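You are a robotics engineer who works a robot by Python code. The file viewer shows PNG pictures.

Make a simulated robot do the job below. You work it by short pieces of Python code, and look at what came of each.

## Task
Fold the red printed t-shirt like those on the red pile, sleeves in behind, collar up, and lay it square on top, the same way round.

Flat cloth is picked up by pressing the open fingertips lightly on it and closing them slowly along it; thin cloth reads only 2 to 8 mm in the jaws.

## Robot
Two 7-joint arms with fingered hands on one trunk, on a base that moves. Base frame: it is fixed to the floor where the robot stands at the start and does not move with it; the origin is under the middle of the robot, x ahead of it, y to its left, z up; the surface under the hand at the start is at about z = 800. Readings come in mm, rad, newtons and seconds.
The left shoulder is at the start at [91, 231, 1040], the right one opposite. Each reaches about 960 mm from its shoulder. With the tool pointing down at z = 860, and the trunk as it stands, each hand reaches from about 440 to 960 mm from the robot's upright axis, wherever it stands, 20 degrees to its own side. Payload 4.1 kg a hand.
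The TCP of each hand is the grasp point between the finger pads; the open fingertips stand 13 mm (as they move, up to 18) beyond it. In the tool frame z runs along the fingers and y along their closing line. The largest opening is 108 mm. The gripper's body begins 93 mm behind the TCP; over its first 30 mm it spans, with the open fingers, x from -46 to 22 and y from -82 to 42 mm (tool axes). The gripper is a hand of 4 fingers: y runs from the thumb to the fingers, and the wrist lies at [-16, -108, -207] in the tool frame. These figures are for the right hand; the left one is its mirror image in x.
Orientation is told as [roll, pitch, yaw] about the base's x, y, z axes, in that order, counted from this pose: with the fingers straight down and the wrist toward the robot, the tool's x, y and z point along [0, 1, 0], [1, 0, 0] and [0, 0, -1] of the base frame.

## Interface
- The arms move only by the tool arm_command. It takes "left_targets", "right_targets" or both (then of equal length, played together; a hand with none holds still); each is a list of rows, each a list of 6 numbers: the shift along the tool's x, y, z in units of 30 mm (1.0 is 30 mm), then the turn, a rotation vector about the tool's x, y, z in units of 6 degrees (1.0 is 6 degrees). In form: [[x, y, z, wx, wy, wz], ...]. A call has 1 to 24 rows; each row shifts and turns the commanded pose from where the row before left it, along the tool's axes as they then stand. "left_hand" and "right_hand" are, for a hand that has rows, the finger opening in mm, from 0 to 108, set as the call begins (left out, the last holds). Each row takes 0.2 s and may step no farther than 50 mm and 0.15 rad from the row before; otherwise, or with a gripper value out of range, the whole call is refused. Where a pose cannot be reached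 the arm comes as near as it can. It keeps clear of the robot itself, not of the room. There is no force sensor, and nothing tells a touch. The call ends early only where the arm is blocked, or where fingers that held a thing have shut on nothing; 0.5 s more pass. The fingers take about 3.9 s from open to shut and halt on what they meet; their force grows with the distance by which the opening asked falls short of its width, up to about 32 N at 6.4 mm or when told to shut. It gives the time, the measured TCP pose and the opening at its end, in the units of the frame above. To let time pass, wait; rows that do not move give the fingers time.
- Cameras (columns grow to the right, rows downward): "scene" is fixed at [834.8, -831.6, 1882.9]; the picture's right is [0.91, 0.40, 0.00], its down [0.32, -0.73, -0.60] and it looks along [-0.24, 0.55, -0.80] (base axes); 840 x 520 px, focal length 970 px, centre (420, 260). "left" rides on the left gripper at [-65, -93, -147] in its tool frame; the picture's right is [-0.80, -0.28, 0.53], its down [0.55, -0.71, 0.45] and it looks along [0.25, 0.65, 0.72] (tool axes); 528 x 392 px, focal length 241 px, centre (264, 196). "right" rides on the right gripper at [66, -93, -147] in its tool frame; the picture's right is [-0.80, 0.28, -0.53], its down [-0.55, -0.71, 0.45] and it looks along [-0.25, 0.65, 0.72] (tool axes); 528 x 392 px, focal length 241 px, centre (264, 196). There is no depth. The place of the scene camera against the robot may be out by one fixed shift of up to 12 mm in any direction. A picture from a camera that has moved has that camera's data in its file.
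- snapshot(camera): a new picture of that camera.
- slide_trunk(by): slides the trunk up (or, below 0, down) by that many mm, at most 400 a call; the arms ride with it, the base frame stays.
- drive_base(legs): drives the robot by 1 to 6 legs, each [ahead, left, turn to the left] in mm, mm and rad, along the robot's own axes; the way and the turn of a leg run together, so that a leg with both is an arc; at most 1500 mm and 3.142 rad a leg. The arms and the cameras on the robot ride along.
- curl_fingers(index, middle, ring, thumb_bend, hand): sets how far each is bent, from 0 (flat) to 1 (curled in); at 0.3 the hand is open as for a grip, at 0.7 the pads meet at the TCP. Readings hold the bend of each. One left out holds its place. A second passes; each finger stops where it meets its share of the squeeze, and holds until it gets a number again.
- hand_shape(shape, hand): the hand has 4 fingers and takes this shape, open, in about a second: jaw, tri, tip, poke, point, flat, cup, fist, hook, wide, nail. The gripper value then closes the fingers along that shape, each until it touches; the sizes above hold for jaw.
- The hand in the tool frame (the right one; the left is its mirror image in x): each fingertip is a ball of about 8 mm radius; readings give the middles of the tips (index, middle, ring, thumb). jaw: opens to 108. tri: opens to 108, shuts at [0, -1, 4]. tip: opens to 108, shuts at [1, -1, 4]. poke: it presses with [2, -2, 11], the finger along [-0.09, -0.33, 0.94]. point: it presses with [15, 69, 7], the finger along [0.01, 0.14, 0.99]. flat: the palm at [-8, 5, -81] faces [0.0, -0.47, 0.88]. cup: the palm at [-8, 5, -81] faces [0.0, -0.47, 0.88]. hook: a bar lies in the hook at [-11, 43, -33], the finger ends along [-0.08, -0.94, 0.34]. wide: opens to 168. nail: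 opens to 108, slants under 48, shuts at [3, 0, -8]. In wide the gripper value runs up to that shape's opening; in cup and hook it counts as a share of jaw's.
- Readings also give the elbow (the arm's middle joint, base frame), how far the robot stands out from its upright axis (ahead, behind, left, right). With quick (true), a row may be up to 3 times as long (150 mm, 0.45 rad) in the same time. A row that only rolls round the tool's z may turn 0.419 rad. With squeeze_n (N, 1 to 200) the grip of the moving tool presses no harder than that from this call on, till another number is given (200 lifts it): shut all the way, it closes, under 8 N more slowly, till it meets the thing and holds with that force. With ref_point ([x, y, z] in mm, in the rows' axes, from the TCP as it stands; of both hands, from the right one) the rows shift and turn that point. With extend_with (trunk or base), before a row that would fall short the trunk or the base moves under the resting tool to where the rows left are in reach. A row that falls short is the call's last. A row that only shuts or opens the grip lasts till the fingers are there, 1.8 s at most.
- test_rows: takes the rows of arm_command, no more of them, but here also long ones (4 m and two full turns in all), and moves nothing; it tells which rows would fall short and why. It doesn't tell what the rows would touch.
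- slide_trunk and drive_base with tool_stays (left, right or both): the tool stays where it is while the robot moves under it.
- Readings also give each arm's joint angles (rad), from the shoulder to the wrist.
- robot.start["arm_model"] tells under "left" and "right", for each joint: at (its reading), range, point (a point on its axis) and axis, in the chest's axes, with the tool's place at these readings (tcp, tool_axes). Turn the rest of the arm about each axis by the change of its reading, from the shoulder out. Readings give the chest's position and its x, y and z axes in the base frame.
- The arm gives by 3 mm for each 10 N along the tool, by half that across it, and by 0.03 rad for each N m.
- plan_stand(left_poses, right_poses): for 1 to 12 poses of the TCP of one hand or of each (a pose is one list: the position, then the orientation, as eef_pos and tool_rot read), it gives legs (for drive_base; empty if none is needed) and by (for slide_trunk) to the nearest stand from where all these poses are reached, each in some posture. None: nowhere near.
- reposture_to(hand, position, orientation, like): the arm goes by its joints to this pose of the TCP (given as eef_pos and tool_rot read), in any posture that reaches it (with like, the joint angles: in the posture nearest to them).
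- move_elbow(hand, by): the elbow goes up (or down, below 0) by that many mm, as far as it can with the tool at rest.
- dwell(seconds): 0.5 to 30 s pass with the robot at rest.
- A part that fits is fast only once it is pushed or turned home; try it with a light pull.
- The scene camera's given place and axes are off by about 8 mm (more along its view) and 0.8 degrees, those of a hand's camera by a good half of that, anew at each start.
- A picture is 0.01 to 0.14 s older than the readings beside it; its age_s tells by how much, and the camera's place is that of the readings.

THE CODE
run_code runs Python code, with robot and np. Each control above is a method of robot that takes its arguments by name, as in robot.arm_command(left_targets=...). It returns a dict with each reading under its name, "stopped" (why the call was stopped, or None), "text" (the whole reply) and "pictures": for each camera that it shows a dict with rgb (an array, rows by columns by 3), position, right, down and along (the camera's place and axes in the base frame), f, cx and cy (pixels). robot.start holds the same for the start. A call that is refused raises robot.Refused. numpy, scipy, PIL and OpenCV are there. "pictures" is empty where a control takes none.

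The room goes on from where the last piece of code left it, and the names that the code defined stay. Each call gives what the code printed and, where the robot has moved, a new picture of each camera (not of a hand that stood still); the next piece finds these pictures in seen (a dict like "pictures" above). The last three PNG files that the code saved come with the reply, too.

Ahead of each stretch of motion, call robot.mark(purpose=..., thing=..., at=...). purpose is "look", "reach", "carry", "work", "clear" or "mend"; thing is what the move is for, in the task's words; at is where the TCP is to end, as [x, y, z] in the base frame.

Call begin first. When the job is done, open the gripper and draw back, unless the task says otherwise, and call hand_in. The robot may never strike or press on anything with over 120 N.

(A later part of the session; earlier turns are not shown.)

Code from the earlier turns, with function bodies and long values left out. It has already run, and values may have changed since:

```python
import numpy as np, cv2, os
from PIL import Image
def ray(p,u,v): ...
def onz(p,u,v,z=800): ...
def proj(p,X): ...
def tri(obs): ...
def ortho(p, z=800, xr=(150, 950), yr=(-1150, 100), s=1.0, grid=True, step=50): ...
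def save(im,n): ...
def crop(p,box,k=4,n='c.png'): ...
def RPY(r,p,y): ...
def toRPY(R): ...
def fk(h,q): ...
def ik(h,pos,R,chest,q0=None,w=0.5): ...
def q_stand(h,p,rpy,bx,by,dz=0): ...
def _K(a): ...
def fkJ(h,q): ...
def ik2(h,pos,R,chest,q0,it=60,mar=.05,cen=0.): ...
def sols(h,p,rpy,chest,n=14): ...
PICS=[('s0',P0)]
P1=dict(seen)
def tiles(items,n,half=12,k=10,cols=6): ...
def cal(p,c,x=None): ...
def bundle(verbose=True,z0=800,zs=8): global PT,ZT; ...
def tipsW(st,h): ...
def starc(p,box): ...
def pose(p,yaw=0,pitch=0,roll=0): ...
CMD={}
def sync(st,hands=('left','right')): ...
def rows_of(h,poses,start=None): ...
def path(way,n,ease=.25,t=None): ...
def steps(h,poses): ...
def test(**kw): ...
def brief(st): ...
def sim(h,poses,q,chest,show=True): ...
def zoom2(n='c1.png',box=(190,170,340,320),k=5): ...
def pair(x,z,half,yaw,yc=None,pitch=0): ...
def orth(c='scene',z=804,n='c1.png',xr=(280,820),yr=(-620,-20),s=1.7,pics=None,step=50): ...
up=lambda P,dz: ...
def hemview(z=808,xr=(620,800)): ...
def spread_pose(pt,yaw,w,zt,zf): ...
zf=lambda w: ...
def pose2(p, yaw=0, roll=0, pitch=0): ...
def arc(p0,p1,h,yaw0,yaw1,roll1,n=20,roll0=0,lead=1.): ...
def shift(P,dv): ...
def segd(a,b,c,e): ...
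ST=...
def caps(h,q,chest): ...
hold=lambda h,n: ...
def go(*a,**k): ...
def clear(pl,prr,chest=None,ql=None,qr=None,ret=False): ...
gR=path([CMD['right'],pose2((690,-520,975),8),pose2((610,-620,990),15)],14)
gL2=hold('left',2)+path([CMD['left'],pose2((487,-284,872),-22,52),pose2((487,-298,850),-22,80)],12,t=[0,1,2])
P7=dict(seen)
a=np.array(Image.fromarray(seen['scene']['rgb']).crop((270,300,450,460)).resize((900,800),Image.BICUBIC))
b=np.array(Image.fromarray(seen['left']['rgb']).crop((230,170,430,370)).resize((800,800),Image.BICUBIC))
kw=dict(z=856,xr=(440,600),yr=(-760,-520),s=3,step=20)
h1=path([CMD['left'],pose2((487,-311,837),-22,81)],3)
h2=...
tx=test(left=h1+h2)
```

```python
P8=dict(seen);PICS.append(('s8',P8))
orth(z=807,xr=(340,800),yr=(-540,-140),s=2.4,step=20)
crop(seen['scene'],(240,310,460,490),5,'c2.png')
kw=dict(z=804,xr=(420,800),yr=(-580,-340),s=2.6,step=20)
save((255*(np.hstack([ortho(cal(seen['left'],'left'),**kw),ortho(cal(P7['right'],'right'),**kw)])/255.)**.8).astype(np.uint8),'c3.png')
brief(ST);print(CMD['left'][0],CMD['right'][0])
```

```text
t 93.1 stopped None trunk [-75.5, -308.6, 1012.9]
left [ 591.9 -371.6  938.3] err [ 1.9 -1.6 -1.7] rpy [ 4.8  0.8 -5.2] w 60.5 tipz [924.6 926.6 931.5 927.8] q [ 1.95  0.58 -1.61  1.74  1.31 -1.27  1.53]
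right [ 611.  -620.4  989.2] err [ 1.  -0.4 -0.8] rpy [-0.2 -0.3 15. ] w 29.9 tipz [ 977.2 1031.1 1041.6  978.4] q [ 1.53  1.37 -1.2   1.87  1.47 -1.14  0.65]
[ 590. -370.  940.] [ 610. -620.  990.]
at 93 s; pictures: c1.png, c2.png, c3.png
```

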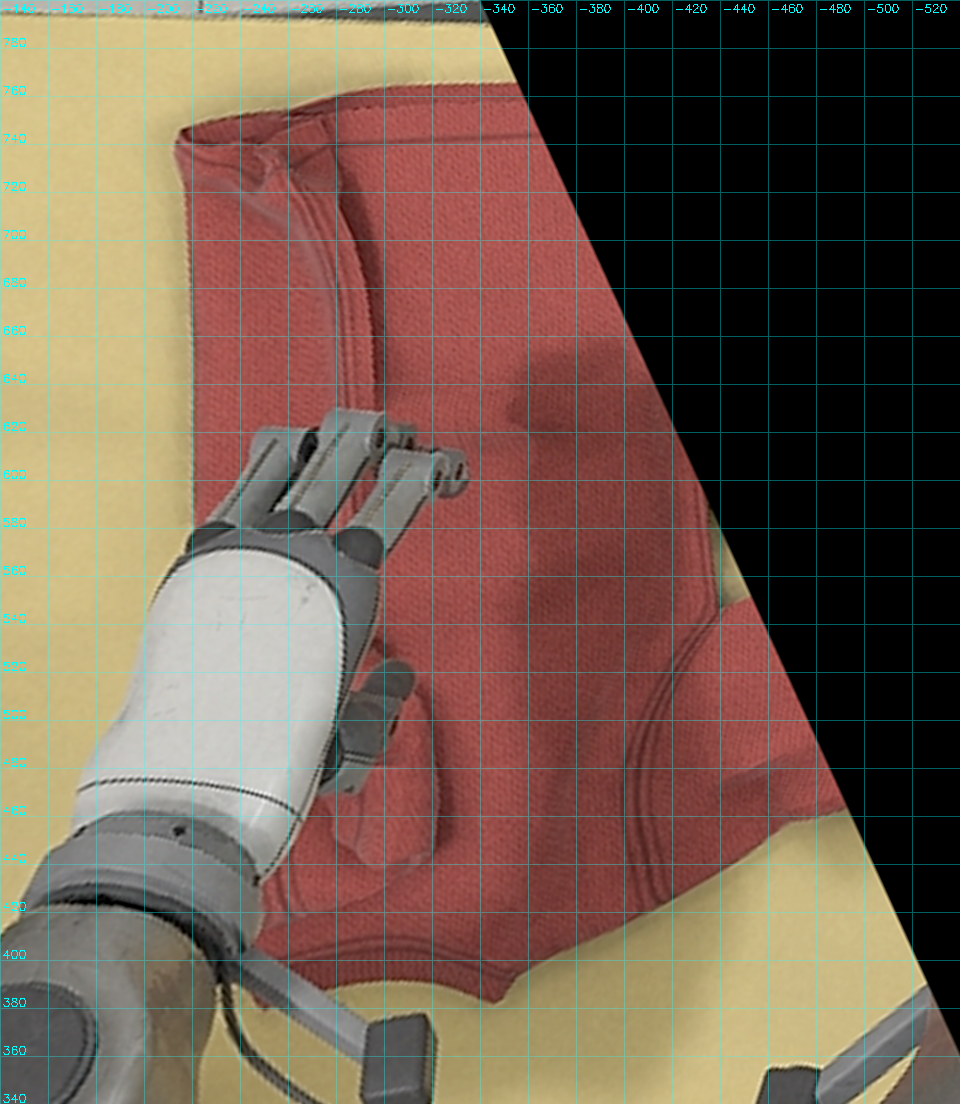

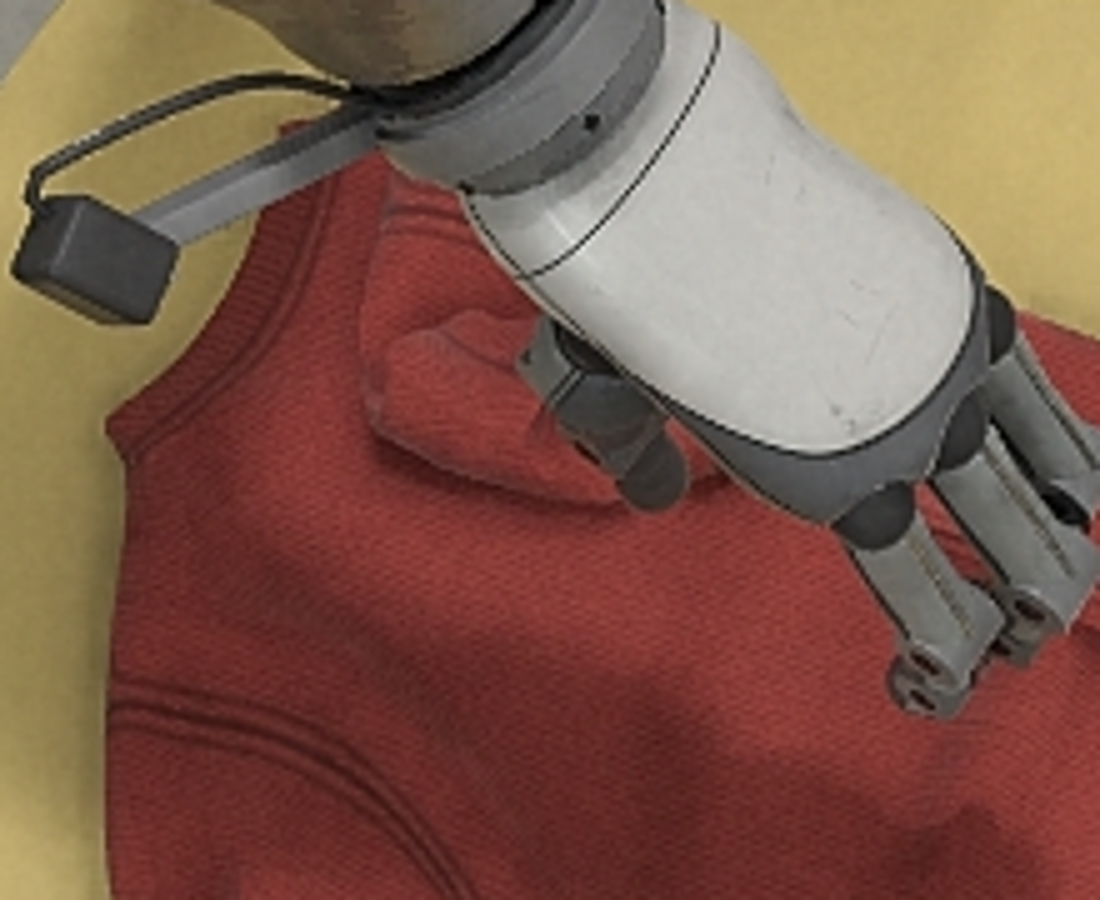

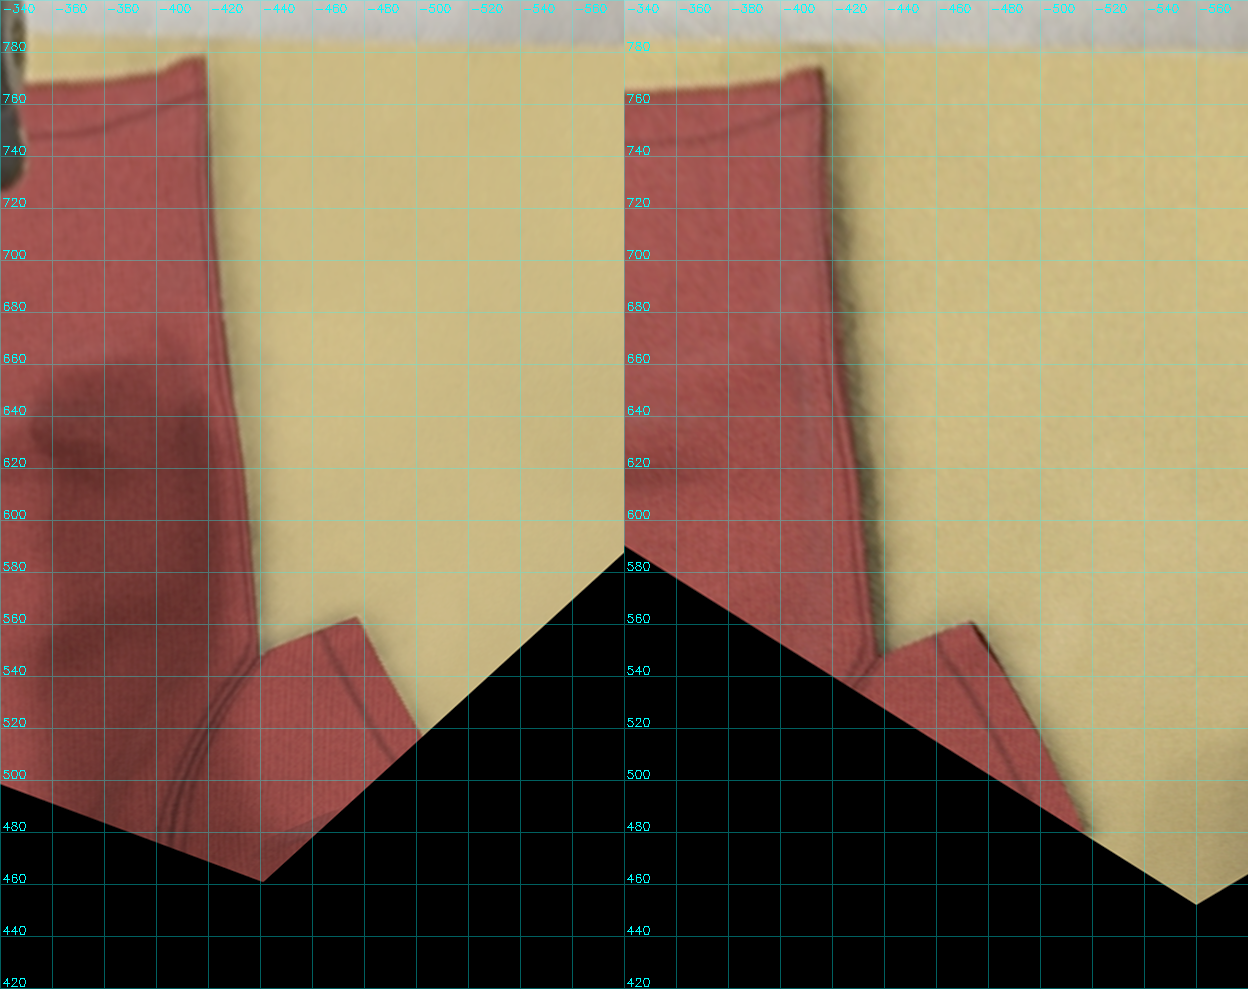

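```python
TS=(460,-243);YW=-76
s0=spread_pose(TS,YW,18,803.5,805)
pl=path([CMD['left'],pose((520,-300,915),-45),up(s0,42)],14)
clear(pl[::2],hold('right',7));tx=test(left=pl+[s0,spread_pose(TS,YW,108,803.5,804)]);print(tx,steps('left',pl))
if tx.startswith('every'):
    robot.mark(purpose="mend",thing="left sleeve of the red printed t-shirt",at=up(s0,42)[0].round().tolist())
    go(pl,lw=18)
```

```text
109:cam/cam 146:cam/cam 204:cam/cam 248:hand/cam 268:fing/cam 294:fing/cam 315:fing/cam | lowest (928, 'Lhand') | pile (207, 'Relb') | elbows z (1191, 1131) (1107, 1129)
every row is in reach
left fingertips at the last pose, as now bent (base frame): [[476.0, -342.0, 811.0], [495.0, -339.0, 811.0], [513.0, -334.0, 814.0], [471.0, -266.0, 811.0]] (np.float64(18.5), np.float64(0.114))
t 96.2 stopped None trunk [-75.9, -307.7, 1012.9]
left [ 465.3 -259.8  857.4] err [ 1.3 -0.6 -0.2] rpy [ -0.3  -4.5 -76.1] w 18.7 tipz [846.2 846.5 849.8 845. ] q [ 1.63  1.12 -1.52  2.21  1.64 -0.6   0.11]
right [ 611.  -619.9  989.5] err [ 1.   0.1 -0.5] rpy [-0.2 -0.3 15.1] w 29.9 tipz [ 977.5 1031.4 1041.9  978.7] q [ 1.53  1.37 -1.2   1.87  1.48 -1.14  0.65]
at 96 s; pictures: scene, left
```

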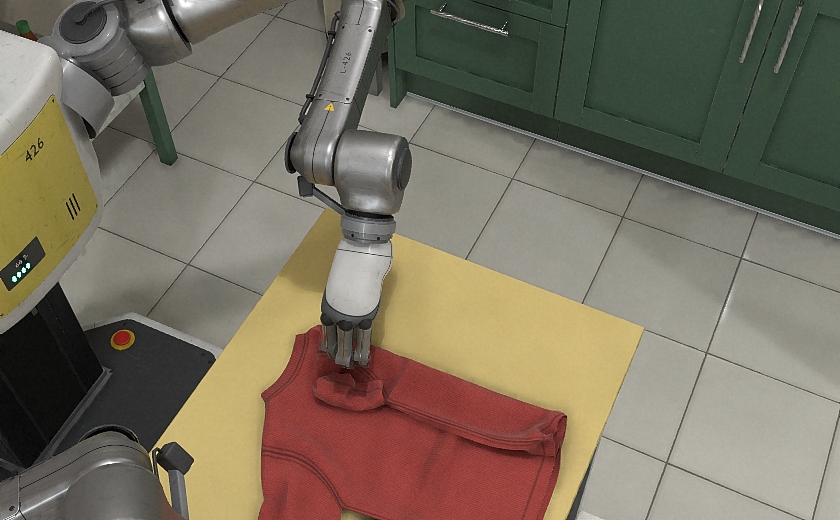

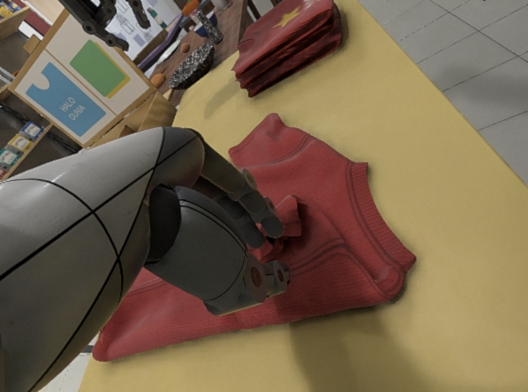

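```python
P9=dict(seen);PICS.append(('s9',P9))
a=np.array(Image.fromarray(seen['scene']['rgb']).crop((290,330,410,430)).resize((960,800),Image.BICUBIC));b=np.array(Image.fromarray(seen['left']['rgb']).crop((240,180,340,280)).resize((800,800),Image.BICUBIC))
save((255*(np.hstack([a,b])/255.)**.7).astype(np.uint8),'c2.png')
orth(z=815,xr=(360,600),yr=(-420,-180),s=4,step=20)
crop(seen['left'],(215,0,365,110),7,'c3.png')
```

```text
at 96 s; pictures: c2.png, c1.png, c3.png
```

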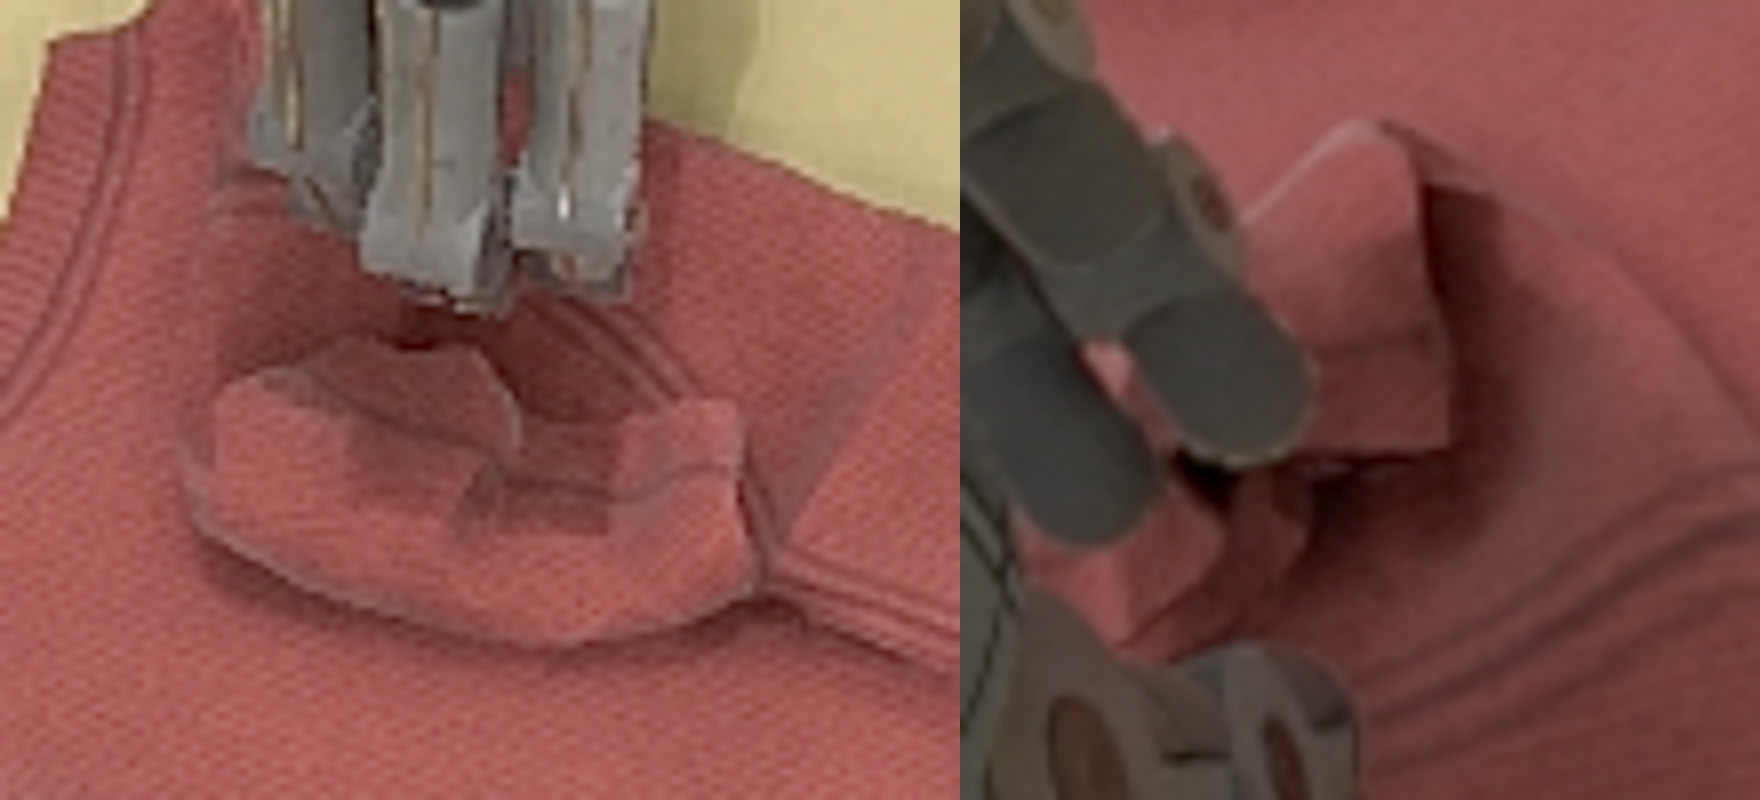

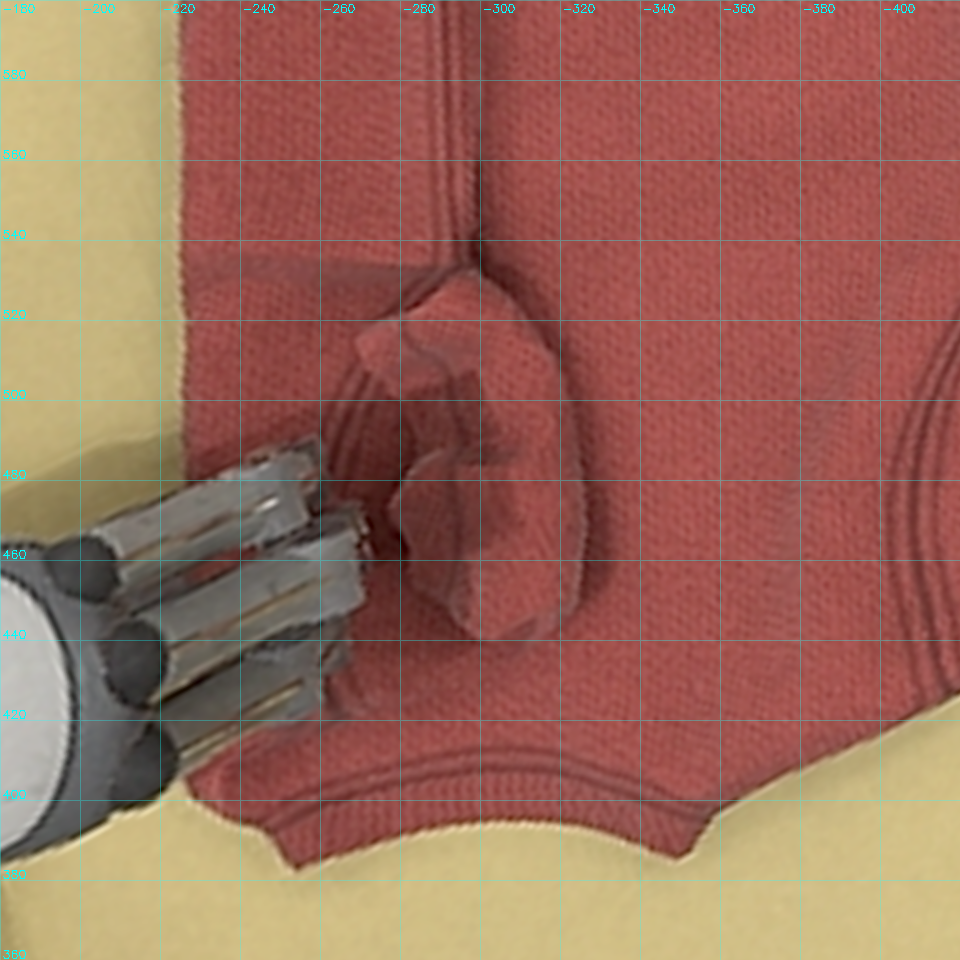

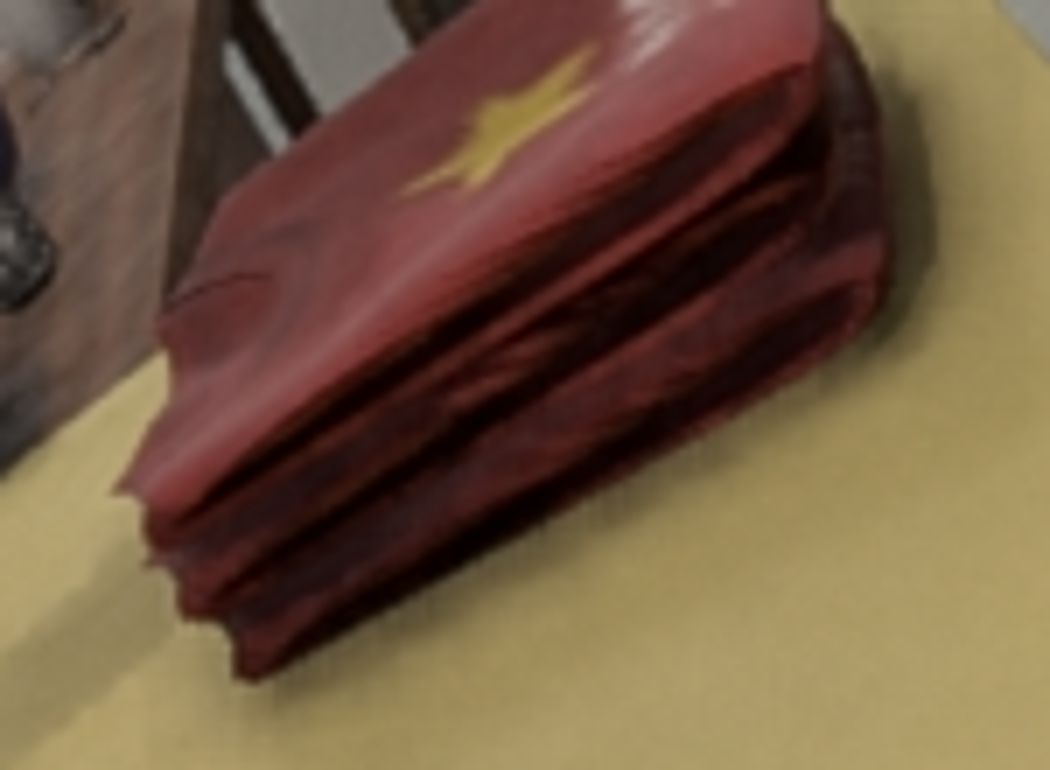

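```python
TS=(465,-239);YW=-78
s0=spread_pose(TS,YW,18,803.5,805.5)
robot.mark(purpose="mend",thing="left sleeve of the red printed t-shirt",at=spread_pose(TS,YW,108,803.5,804.5)[0].round().tolist())
go(path([CMD['left'],up(s0,12),s0],6))
ws2=[min(108,18+5.54*(i+1)) for i in range(17)]
go([spread_pose(TS,YW,w,803.5,np.interp(w,[18,70,108],[805.5,805,804])) for w in ws2],lw=108);print(tipsW(ST,'left').round(1))
```

```text
t 97.9 stopped None trunk [-76.2, -307.7, 1013.0]
left [ 469.9 -256.1  817.1] err [ 1.4 -0.8  1.2] rpy [ -0.3  -5.2 -78.2] w 18.7 tipz [806.1 806.4 809.6 804.8] q [ 1.55  1.09 -1.54  2.18  1.6  -0.56  0.03]
right [ 610.7 -620.   989.8] err [ 0.7  0.  -0.2] rpy [-0.2 -0.4 15. ] w 29.9 tipz [ 977.9 1031.7 1042.3  978.9] q [ 1.53  1.37 -1.2   1.87  1.48 -1.14  0.65]
t 101.8 stopped None trunk [-75.8, -307.9, 1012.9]
left [ 479.7 -300.3  815.1] err [ 1.8 -0.7 -0. ] rpy [ -0.4  -1.  -78.3] w 101.9 tipz [805.1 803.  807.3 805.6] q [ 1.61  0.95 -1.57  2.1   1.57 -0.62  0.13]
right [ 611.  -620.2  989.5] err [ 1.  -0.2 -0.5] rpy [-0.2 -0.3 15.1] w 29.9 tipz [ 977.5 1031.4 1042.   978.7] q [ 1.55  1.38 -1.23  1.87  1.48 -1.12  0.65]
[[ 483.  -361.8  813.1]
 [ 501.4 -358.1  811. ]
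 [ 520.1 -355.9  815.3]
 [ 474.4 -239.7  813.6]]
at 102 s; pictures: scene, left
```

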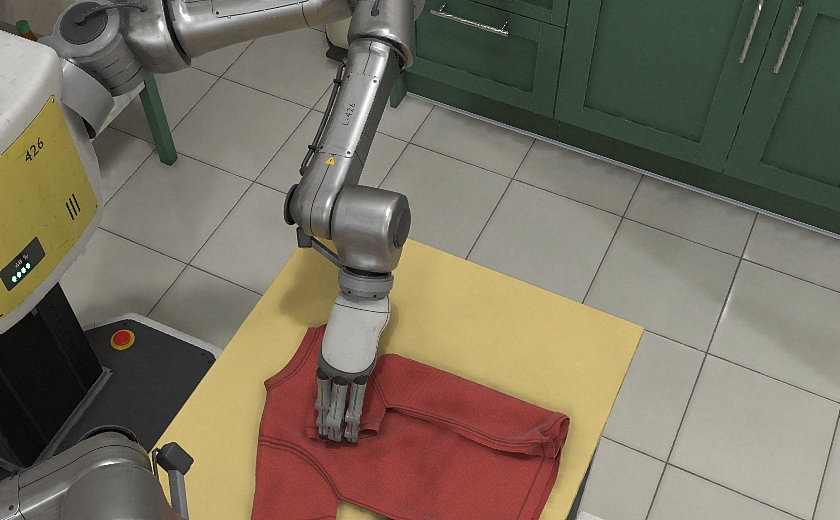

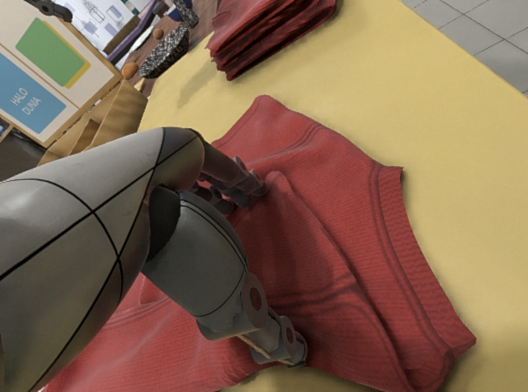

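```python
robot.mark(purpose="clear",thing="left sleeve of the red printed t-shirt",at=[480,-300,865])
go(path([CMD['left'],up(CMD['left'],50)],4),show=False)
robot.mark(purpose="reach",thing="right sleeve and right hem corner of the red printed t-shirt",at=[722,-408,885])
ST=robot.hand_shape(shape='tip',hand='left')
pl=path([CMD['left'],pose((620,-345,895),-40),pose2((722,-408,885),-4)],18,t=[0,1,2])
prr=path([CMD['right'],pose2((520,-560,960),20,15),pose2((490,-490,890),24,30)],18)
clear(pl[1::2],prr[1::2]);clear([pose2((722,-408,811),-4)],[pose2((490,-490,811),24,30)]);tx=test(left=pl,right=prr);print(tx,steps('left',pl),steps('right',prr))
```

```text
267:fing2/fing 232:fing/fing 195:fing/fing 179:fing/fing 163:cam/fing 120:cam/fing 94:cam/fing 88:wrist/fing 77:wrist/fing | lowest (937, 'Lhand') | pile (80, 'Rhand') | elbows z (1134, 1135) (1092, 1068)
84:wrist/fing | lowest (858, 'Rhand') | pile (8, 'Rhand') | elbows z (1061, 1022) (1061, 1022)
every row is in reach
left fingertips at the last pose, as now bent (base frame): [[784.0, -414.0, 880.0], [720.0, -400.0, 932.0], [719.0, -382.0, 940.0], [663.0, -398.0, 882.0]]
right fingertips at the last pose, as now bent (base frame): [[512.0, -481.0, 890.0], [491.0, -525.0, 928.0], [495.0, -545.0, 927.0], [469.0, -499.0, 881.0]] (np.float64(22.2), np.float64(0.092)) (np.float64(16.4), np.float64(0.039))
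at 104 s; pictures: scene, left
```

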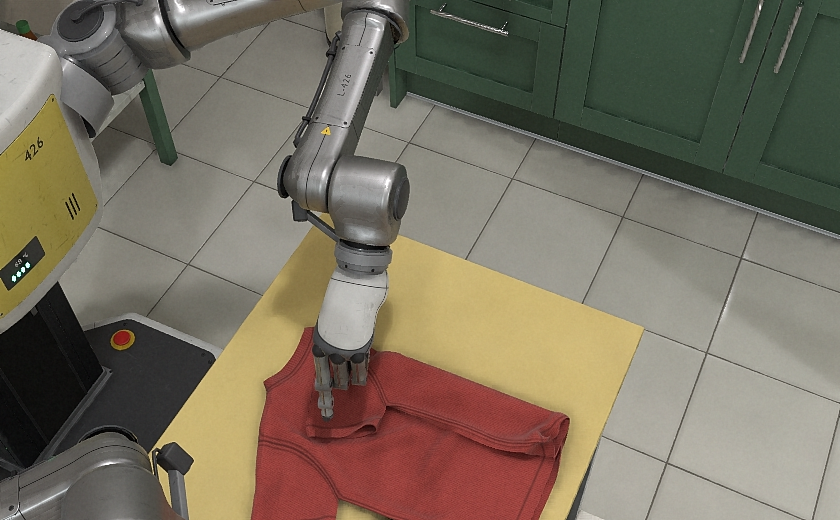

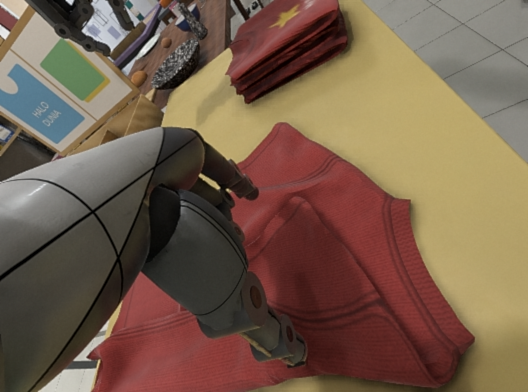

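```python
P10=dict(seen);PICS.append(('s10',P10))
orth(z=805,xr=(340,800),yr=(-540,-140),s=2.4,step=20)
orth('left',z=804,n='c2.png',xr=(340,600),yr=(-560,-180),s=3,step=20)
for rl in (20,25,30): clear([pose2((722,-408,811),-4)],[pose((490,-485,811),24,0,rl)])
```

```text
63:wrist/fing | lowest (868, 'Rhand') | pile (33, 'Rhand') | elbows z (1061, 1051) (1061, 1051)
69:wrist/fing | lowest (863, 'Rhand') | pile (24, 'Rhand') | elbows z (1061, 1050) (1061, 1050)
75:wrist/fing | lowest (858, 'Rhand') | pile (15, 'Rhand') | elbows z (1061, 1048) (1061, 1048)
at 104 s; pictures: c1.png, c2.png
```

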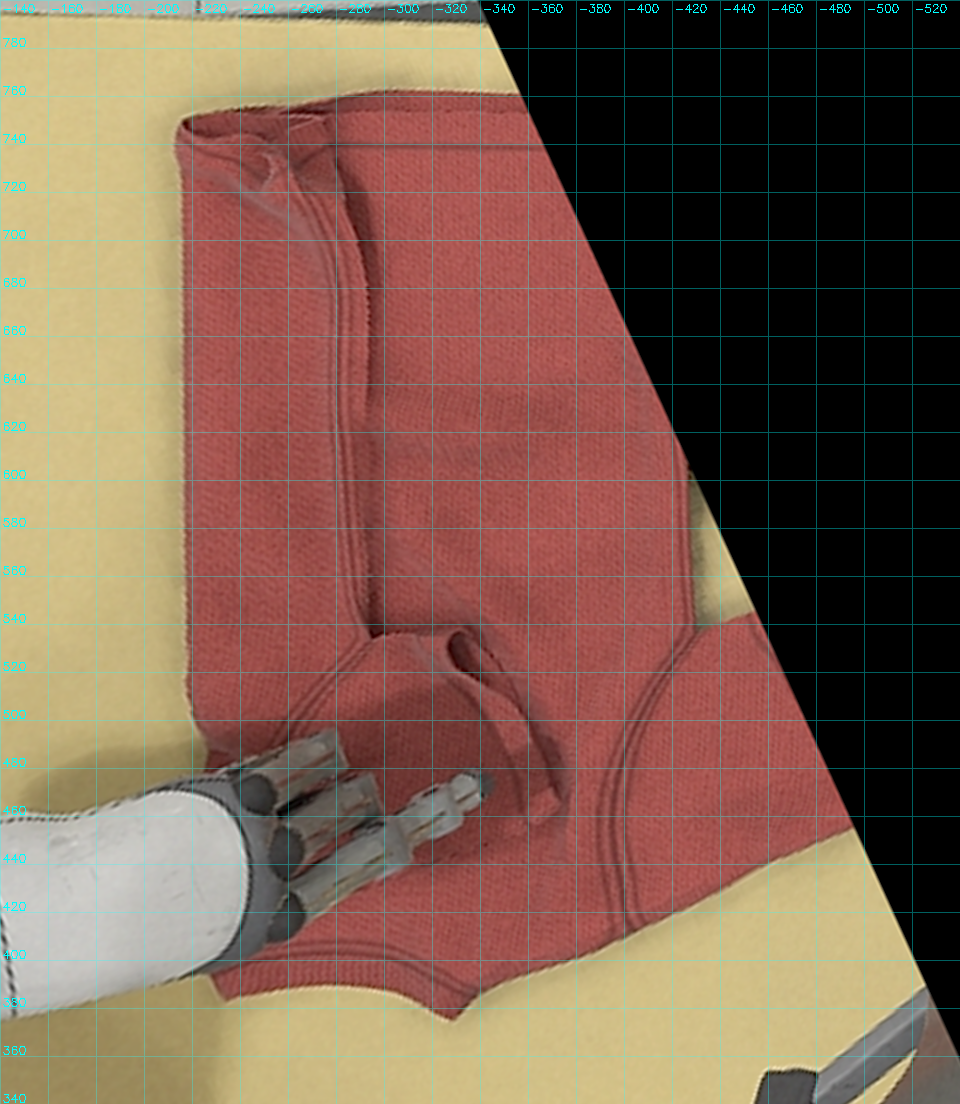

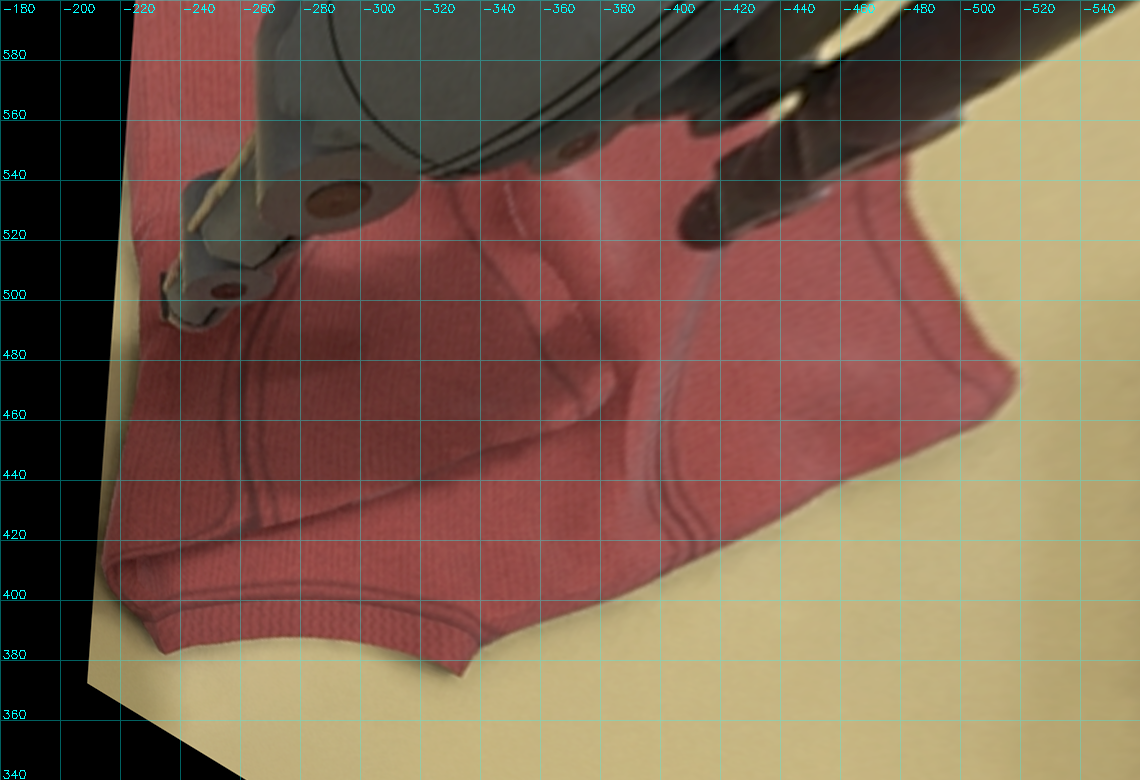

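```python
C0=pose((481,-351,817),-66,-1.5);C1=pose((477,-342,817),-66,-1.5)
pl=path([CMD['left'],up(C0,30)],12)+path([up(C0,30),C0],4)
clear(pl[1::2],hold('right',8));tx=test(left=pl);print(tx,steps('left',pl))
if tx.startswith('every'):
    robot.mark(purpose="mend",thing="left sleeve of the red printed t-shirt",at=[477,-342,817])
    go(pl,lw=30)
    go(path([C0,C1],5,ease=0)+[C1]*3,lw=0);print(ST['left_fingertips'])
    up1=path([C1,pose((477,-335,850),-66,0),pose((477,-310,880),-66,0)],6)
    go(up1)
```

```text
269:hand/cam 263:hand/cam 257:hand/cam 251:hand/cam 244:fing/thumb 240:fing/thumb 244:fing/thumb 249:fing/thumb | lowest (884, 'Lhand') | pile (209, 'Rhand') | elbows z (1131, 1135) (1063, 1132)
every row is in reach
left fingertips at the last pose, as now bent (base frame): [[507.0, -408.0, 815.0], [490.0, -343.0, 865.0], [504.0, -334.0, 873.0], [464.0, -294.0, 813.0]] (np.float64(9.3), np.float64(0.022))
t 107.6 stopped None trunk [-75.7, -308.1, 1013.4]
left [ 482.7 -352.5  817. ] err [ 1.7 -1.5  0. ] rpy [ -0.4  -1.1 -66.4] w 28.4 tipz [805.1 859.9 868.9 805.1] q [ 1.63  0.83 -1.6   2.1   1.21 -0.66  0.66]
right [ 611.  -620.4  989.4] err [ 1.  -0.4 -0.6] rpy [-0.2 -0.4 15.1] w 29.9 tipz [ 977.5 1031.3 1041.8  978.5] q [ 1.55  1.38 -1.23  1.87  1.48 -1.12  0.65]
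t 109.7 stopped None trunk [-75.9, -308.0, 1013.4]
left [ 478.1 -343.2  817.5] err [ 1.1 -1.2  0.5] rpy [ -0.3  -1.1 -66.4] w 0.0 tipz [804.3 866.  875.3 805.4] q [ 1.62  0.86 -1.6   2.13  1.2  -0.66  0.66]
right [ 611.  -620.3  989.4] err [ 1.  -0.3 -0.6] rpy [-0.2 -0.4 15.1] w 29.9 tipz [ 977.5 1031.3 1041.8  978.5] q [ 1.55  1.38 -1.23  1.87  1.48 -1.12  0.65]
[[-2.7, 5.6, 5.3], [9.4, -3.7, -56.6], [27.2, -7.6, -66.1], [-0.7, -8.2, 3.9]]
t 111.5 stopped None trunk [-75.8, -308.1, 1013.7]
left [ 478.7 -311.5  879.9] err [ 1.7 -1.5 -0.1] rpy [ -0.5   0.2 -66.3] w 0.0 tipz [867.  935.8 942.9 868.3] q [ 1.75  0.97 -1.57  2.15  1.48 -0.7   0.5 ]
right [ 611.1 -620.5  989.4] err [ 1.1 -0.5 -0.6] rpy [-0.2 -0.3 15. ] w 29.9 tipz [ 977.4 1031.3 1041.8  978.6] q [ 1.55  1.38 -1.23  1.87  1.48 -1.12  0.65]
at 112 s; pictures: scene, left
```

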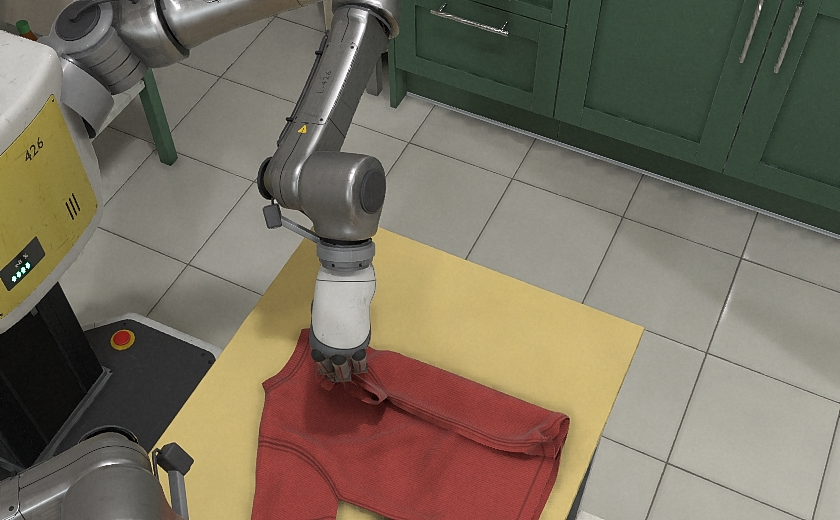

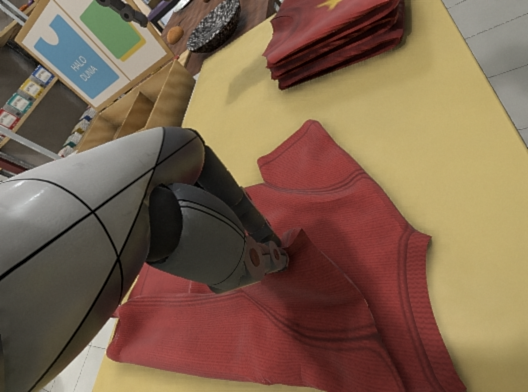

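```python
T=pose((478,-194,910),-66,0)
pl=path([CMD['left'],pose((477,-255,918),-66),pose((478,-215,920),-66),T],9)+path([T,pose((478,-235,895),-66),pose((478,-278,855),-66),pose((478,-300,824),-66)],11)
clear(pl[1::2],hold('right',10));tx=test(left=pl);print(tx,steps('left',pl))
if tx.startswith('every'):
    robot.mark(purpose="mend",thing="left fold of the red printed t-shirt",at=[478,-300,824])
    go(pl)
```

```text
262:hand/cam 279:fing/cam 309:fing/cam 339:fing/cam 341:fing/cam 323:fing/cam 307:fing/cam 298:hand/cam 295:hand/cam 291:fing/thumb | lowest (891, 'Lhand') | pile (209, 'Relb') | elbows z (1157, 1135) (1072, 1131)
every row is in reach
left fingertips at the last pose, as now bent (base frame): [[481.0, -307.0, 819.0], [487.0, -295.0, 888.0], [503.0, -286.0, 894.0], [476.0, -295.0, 820.0]] (np.float64(18.9), np.float64(0.0))
t 119.0 stopped None trunk [-75.7, -308.0, 1013.3]
left [ 479.2 -301.5  823.6] err [ 1.2 -1.5 -0.4] rpy [ -0.5   0.3 -66.3] w 0.0 tipz [810.7 879.5 886.6 811.1] q [ 1.64  0.96 -1.61  2.16  1.3  -0.65  0.55]
right [ 611.  -620.3  989.5] err [ 1.  -0.3 -0.5] rpy [-0.2 -0.4 15.1] w 29.9 tipz [ 977.6 1031.4 1042.   978.6] q [ 1.55  1.38 -1.23  1.87  1.48 -1.12  0.65]
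at 119 s; pictures: scene, left
```

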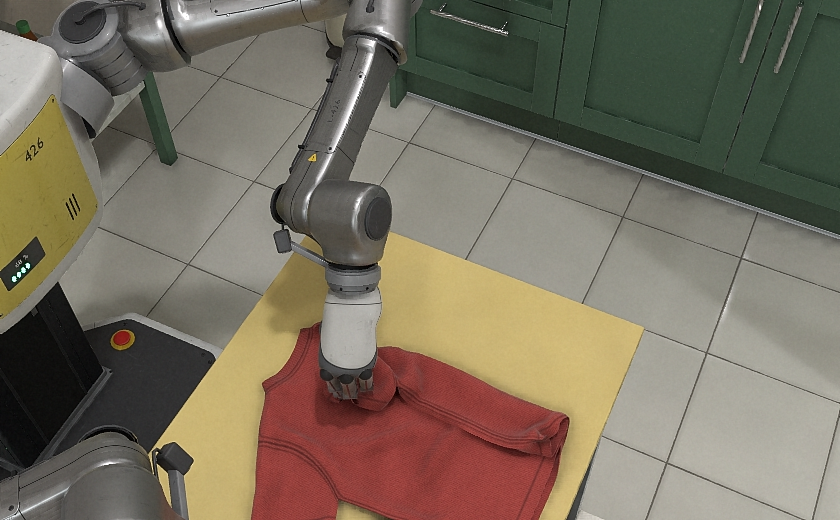

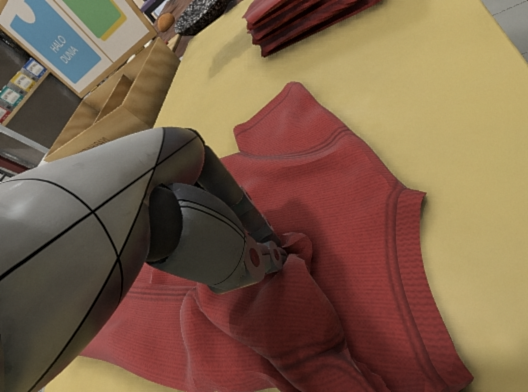

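```python
orth(z=806,xr=(340,800),yr=(-500,-140),s=2.4,step=20)
orth('left',z=808,n='c2.png',xr=(360,620),yr=(-420,-160),s=3.6,step=20)
crop(seen['left'],(150,200,480,392),4,'c3.png')
```

```text
at 119 s; pictures: c1.png, c2.png, c3.png
```

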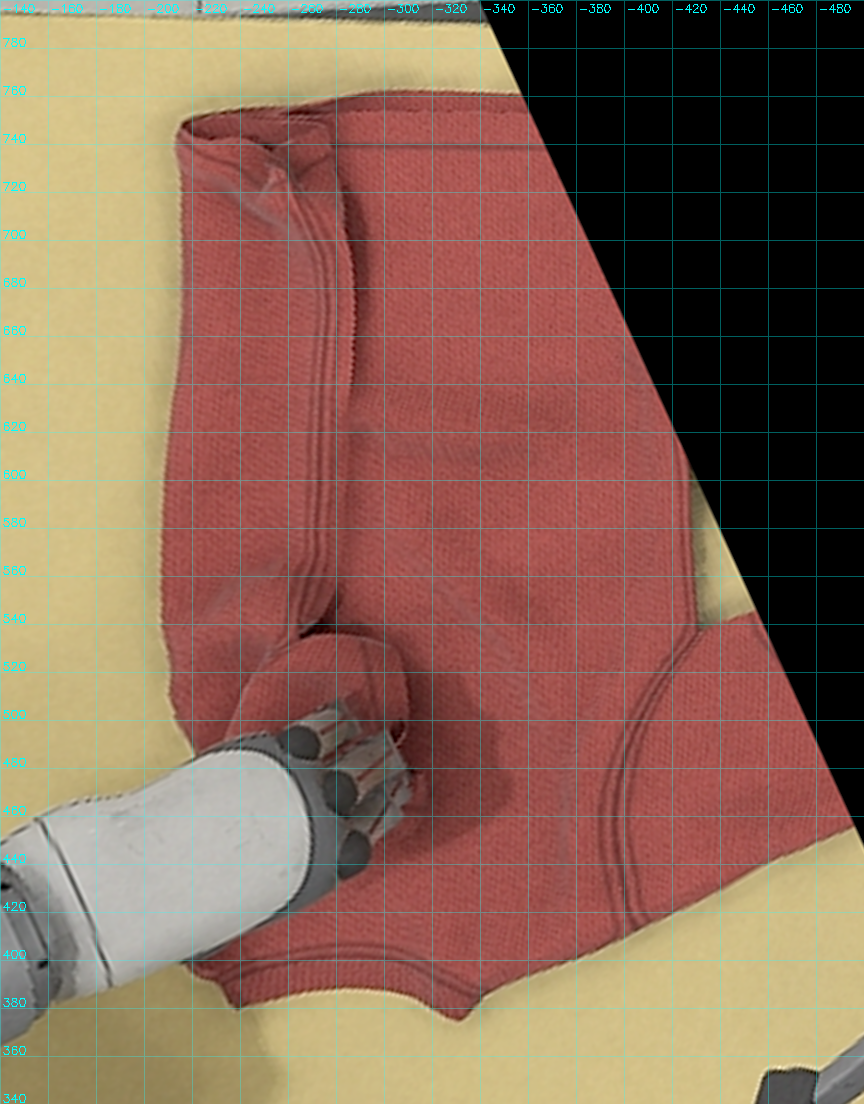

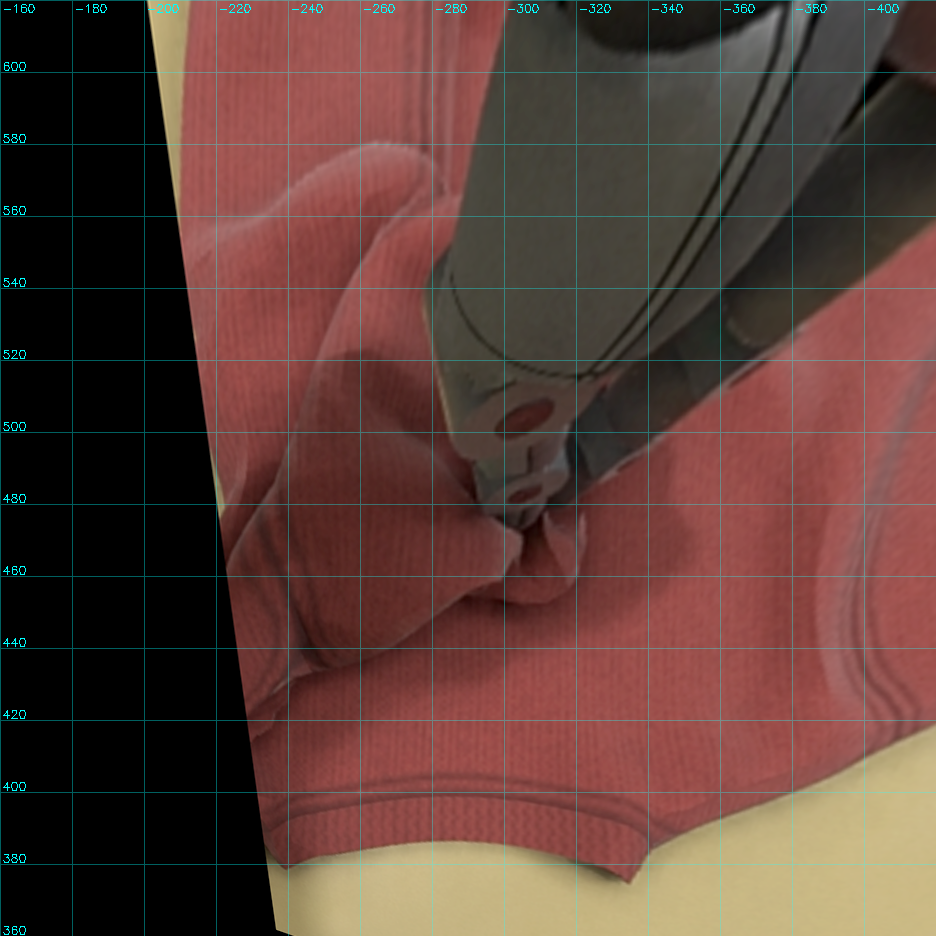

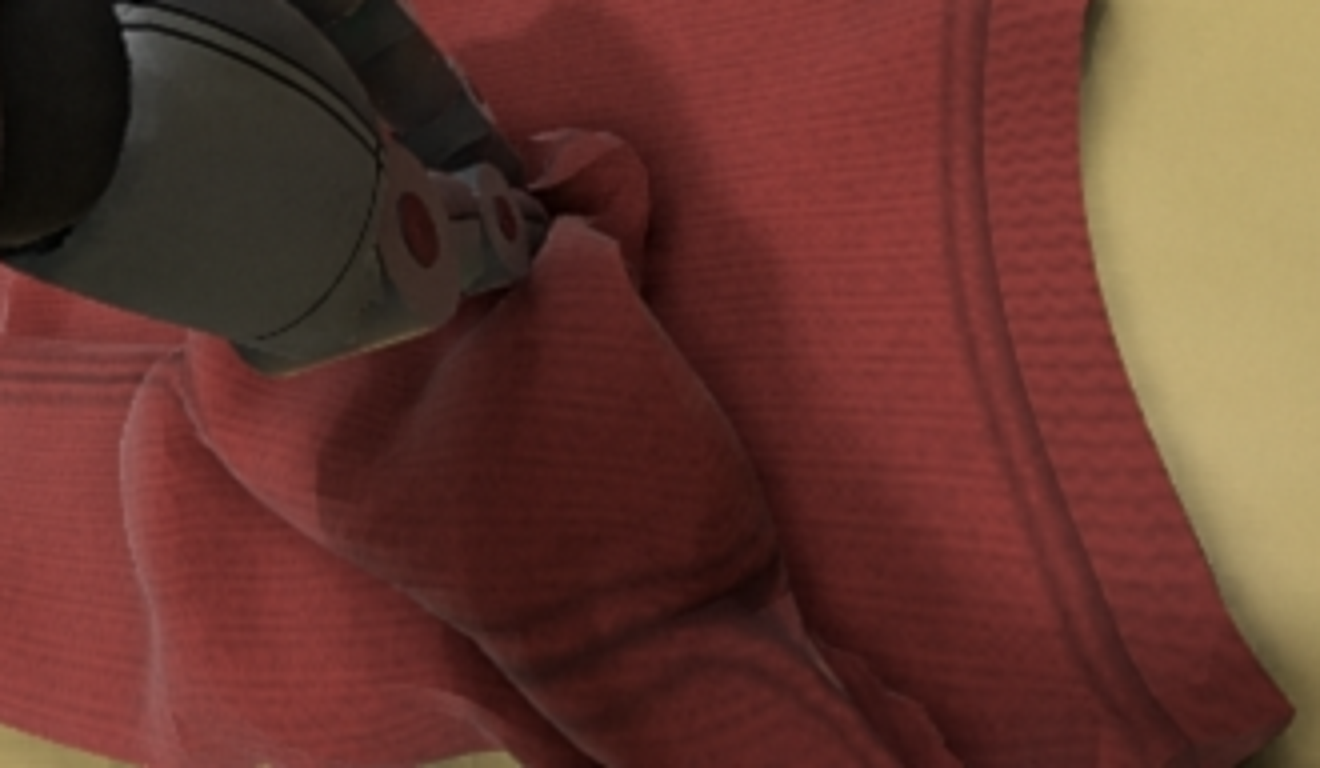

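```python
robot.mark(purpose="mend",thing="left sleeve of the red printed t-shirt",at=[476,-318,820])
E=pose((476,-318,820),-66);go(path([CMD['left'],E],3),show=False)
robot.mark(purpose="reach",thing="right sleeve and right hem corner of the red printed t-shirt",at=[722,-405,885])
E2=pose((481,-329,820),-66)
pl=path([E,E2],5,ease=0)+path([E2,pose((490,-335,868),-62),pose((620,-365,895),-32),pose((722,-405,885),-4)],17,t=[0,1,3.2,5.5])
prr=hold('right',5)+path([CMD['right'],pose((530,-570,965),20,0,10),pose((488,-490,890),24,0,25)],17)
clear(pl[1::2],prr[1::2]);tx=test(left=pl,right=prr);print(tx,steps('left',pl),steps('right',prr))
if tx.startswith('every'): go(pl,prr,lw=30)
```

```text
272:fing/thumb 268:fing/thumb 261:fing/thumb 236:fing/thumb 199:fing/fing 160:fing/fing 152:fing/fing 111:cam/fing 78:cam/fing 78:cam/fing 68:wrist/fing | lowest (887, 'Lhand') | pile (88, 'Rhand') | elbows z (1102, 1134) (1085, 1083)
every row is in reach
left fingertips at the last pose, as now bent (base frame): [[730.0, -408.0, 878.0], [722.0, -398.0, 947.0], [721.0, -380.0, 954.0], [716.0, -407.0, 879.0]]
right fingertips at the last pose, as now bent (base frame): [[509.0, -480.0, 886.0], [497.0, -519.0, 932.0], [502.0, -539.0, 932.0], [467.0, -500.0, 886.0]] (np.float64(31.0), np.float64(0.097)) (np.float64(16.9), np.float64(0.036))
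t 125.3 stopped None trunk [-75.3, -308.9, 1014.6]
left [ 723.9 -406.4  883. ] err [ 1.9 -1.4 -2. ] rpy [-0.3  0.5 -4. ] w 31.7 tipz [870.2 925.6 934.7 871.8] q [ 1.8   0.32 -1.61  1.11  1.32 -1.08  1.23]
right [ 489.1 -490.4  888.7] err [ 1.1 -0.4 -1.3] rpy [24.7 -0.3 24.3] w 29.9 tipz [877.1 922.4 924.3 877.4] q [ 1.28  1.45 -1.19  2.26  1.51 -0.72  0.9 ]
at 125 s; pictures: scene, right, left
```

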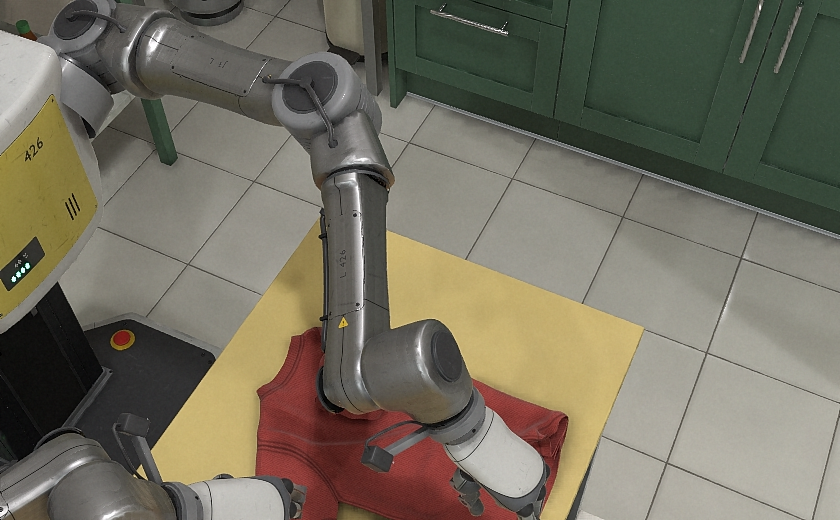

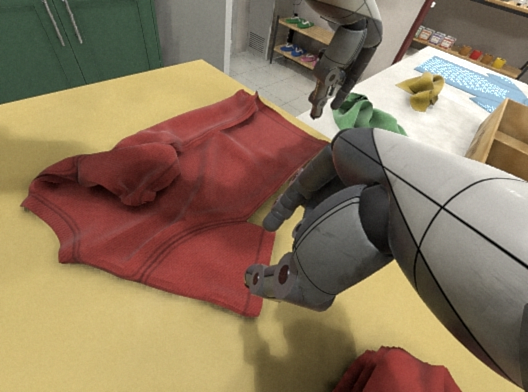

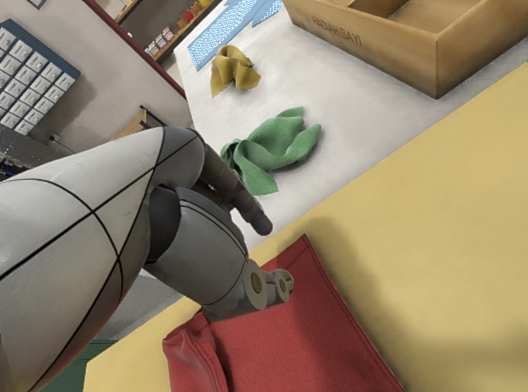

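```python
P11=dict(seen);PICS.append(('s11',P11))
crop(seen['right'],(10,80,290,330),5,'c1.png')
orth('right',z=805,n='c2.png',xr=(340,800),yr=(-560,-140),s=2.4,step=20)
orth('left',z=804,n='c3.png',xr=(640,800),yr=(-480,-200),s=4,step=20)
```

```text
at 125 s; pictures: c1.png, c2.png, c3.png
```

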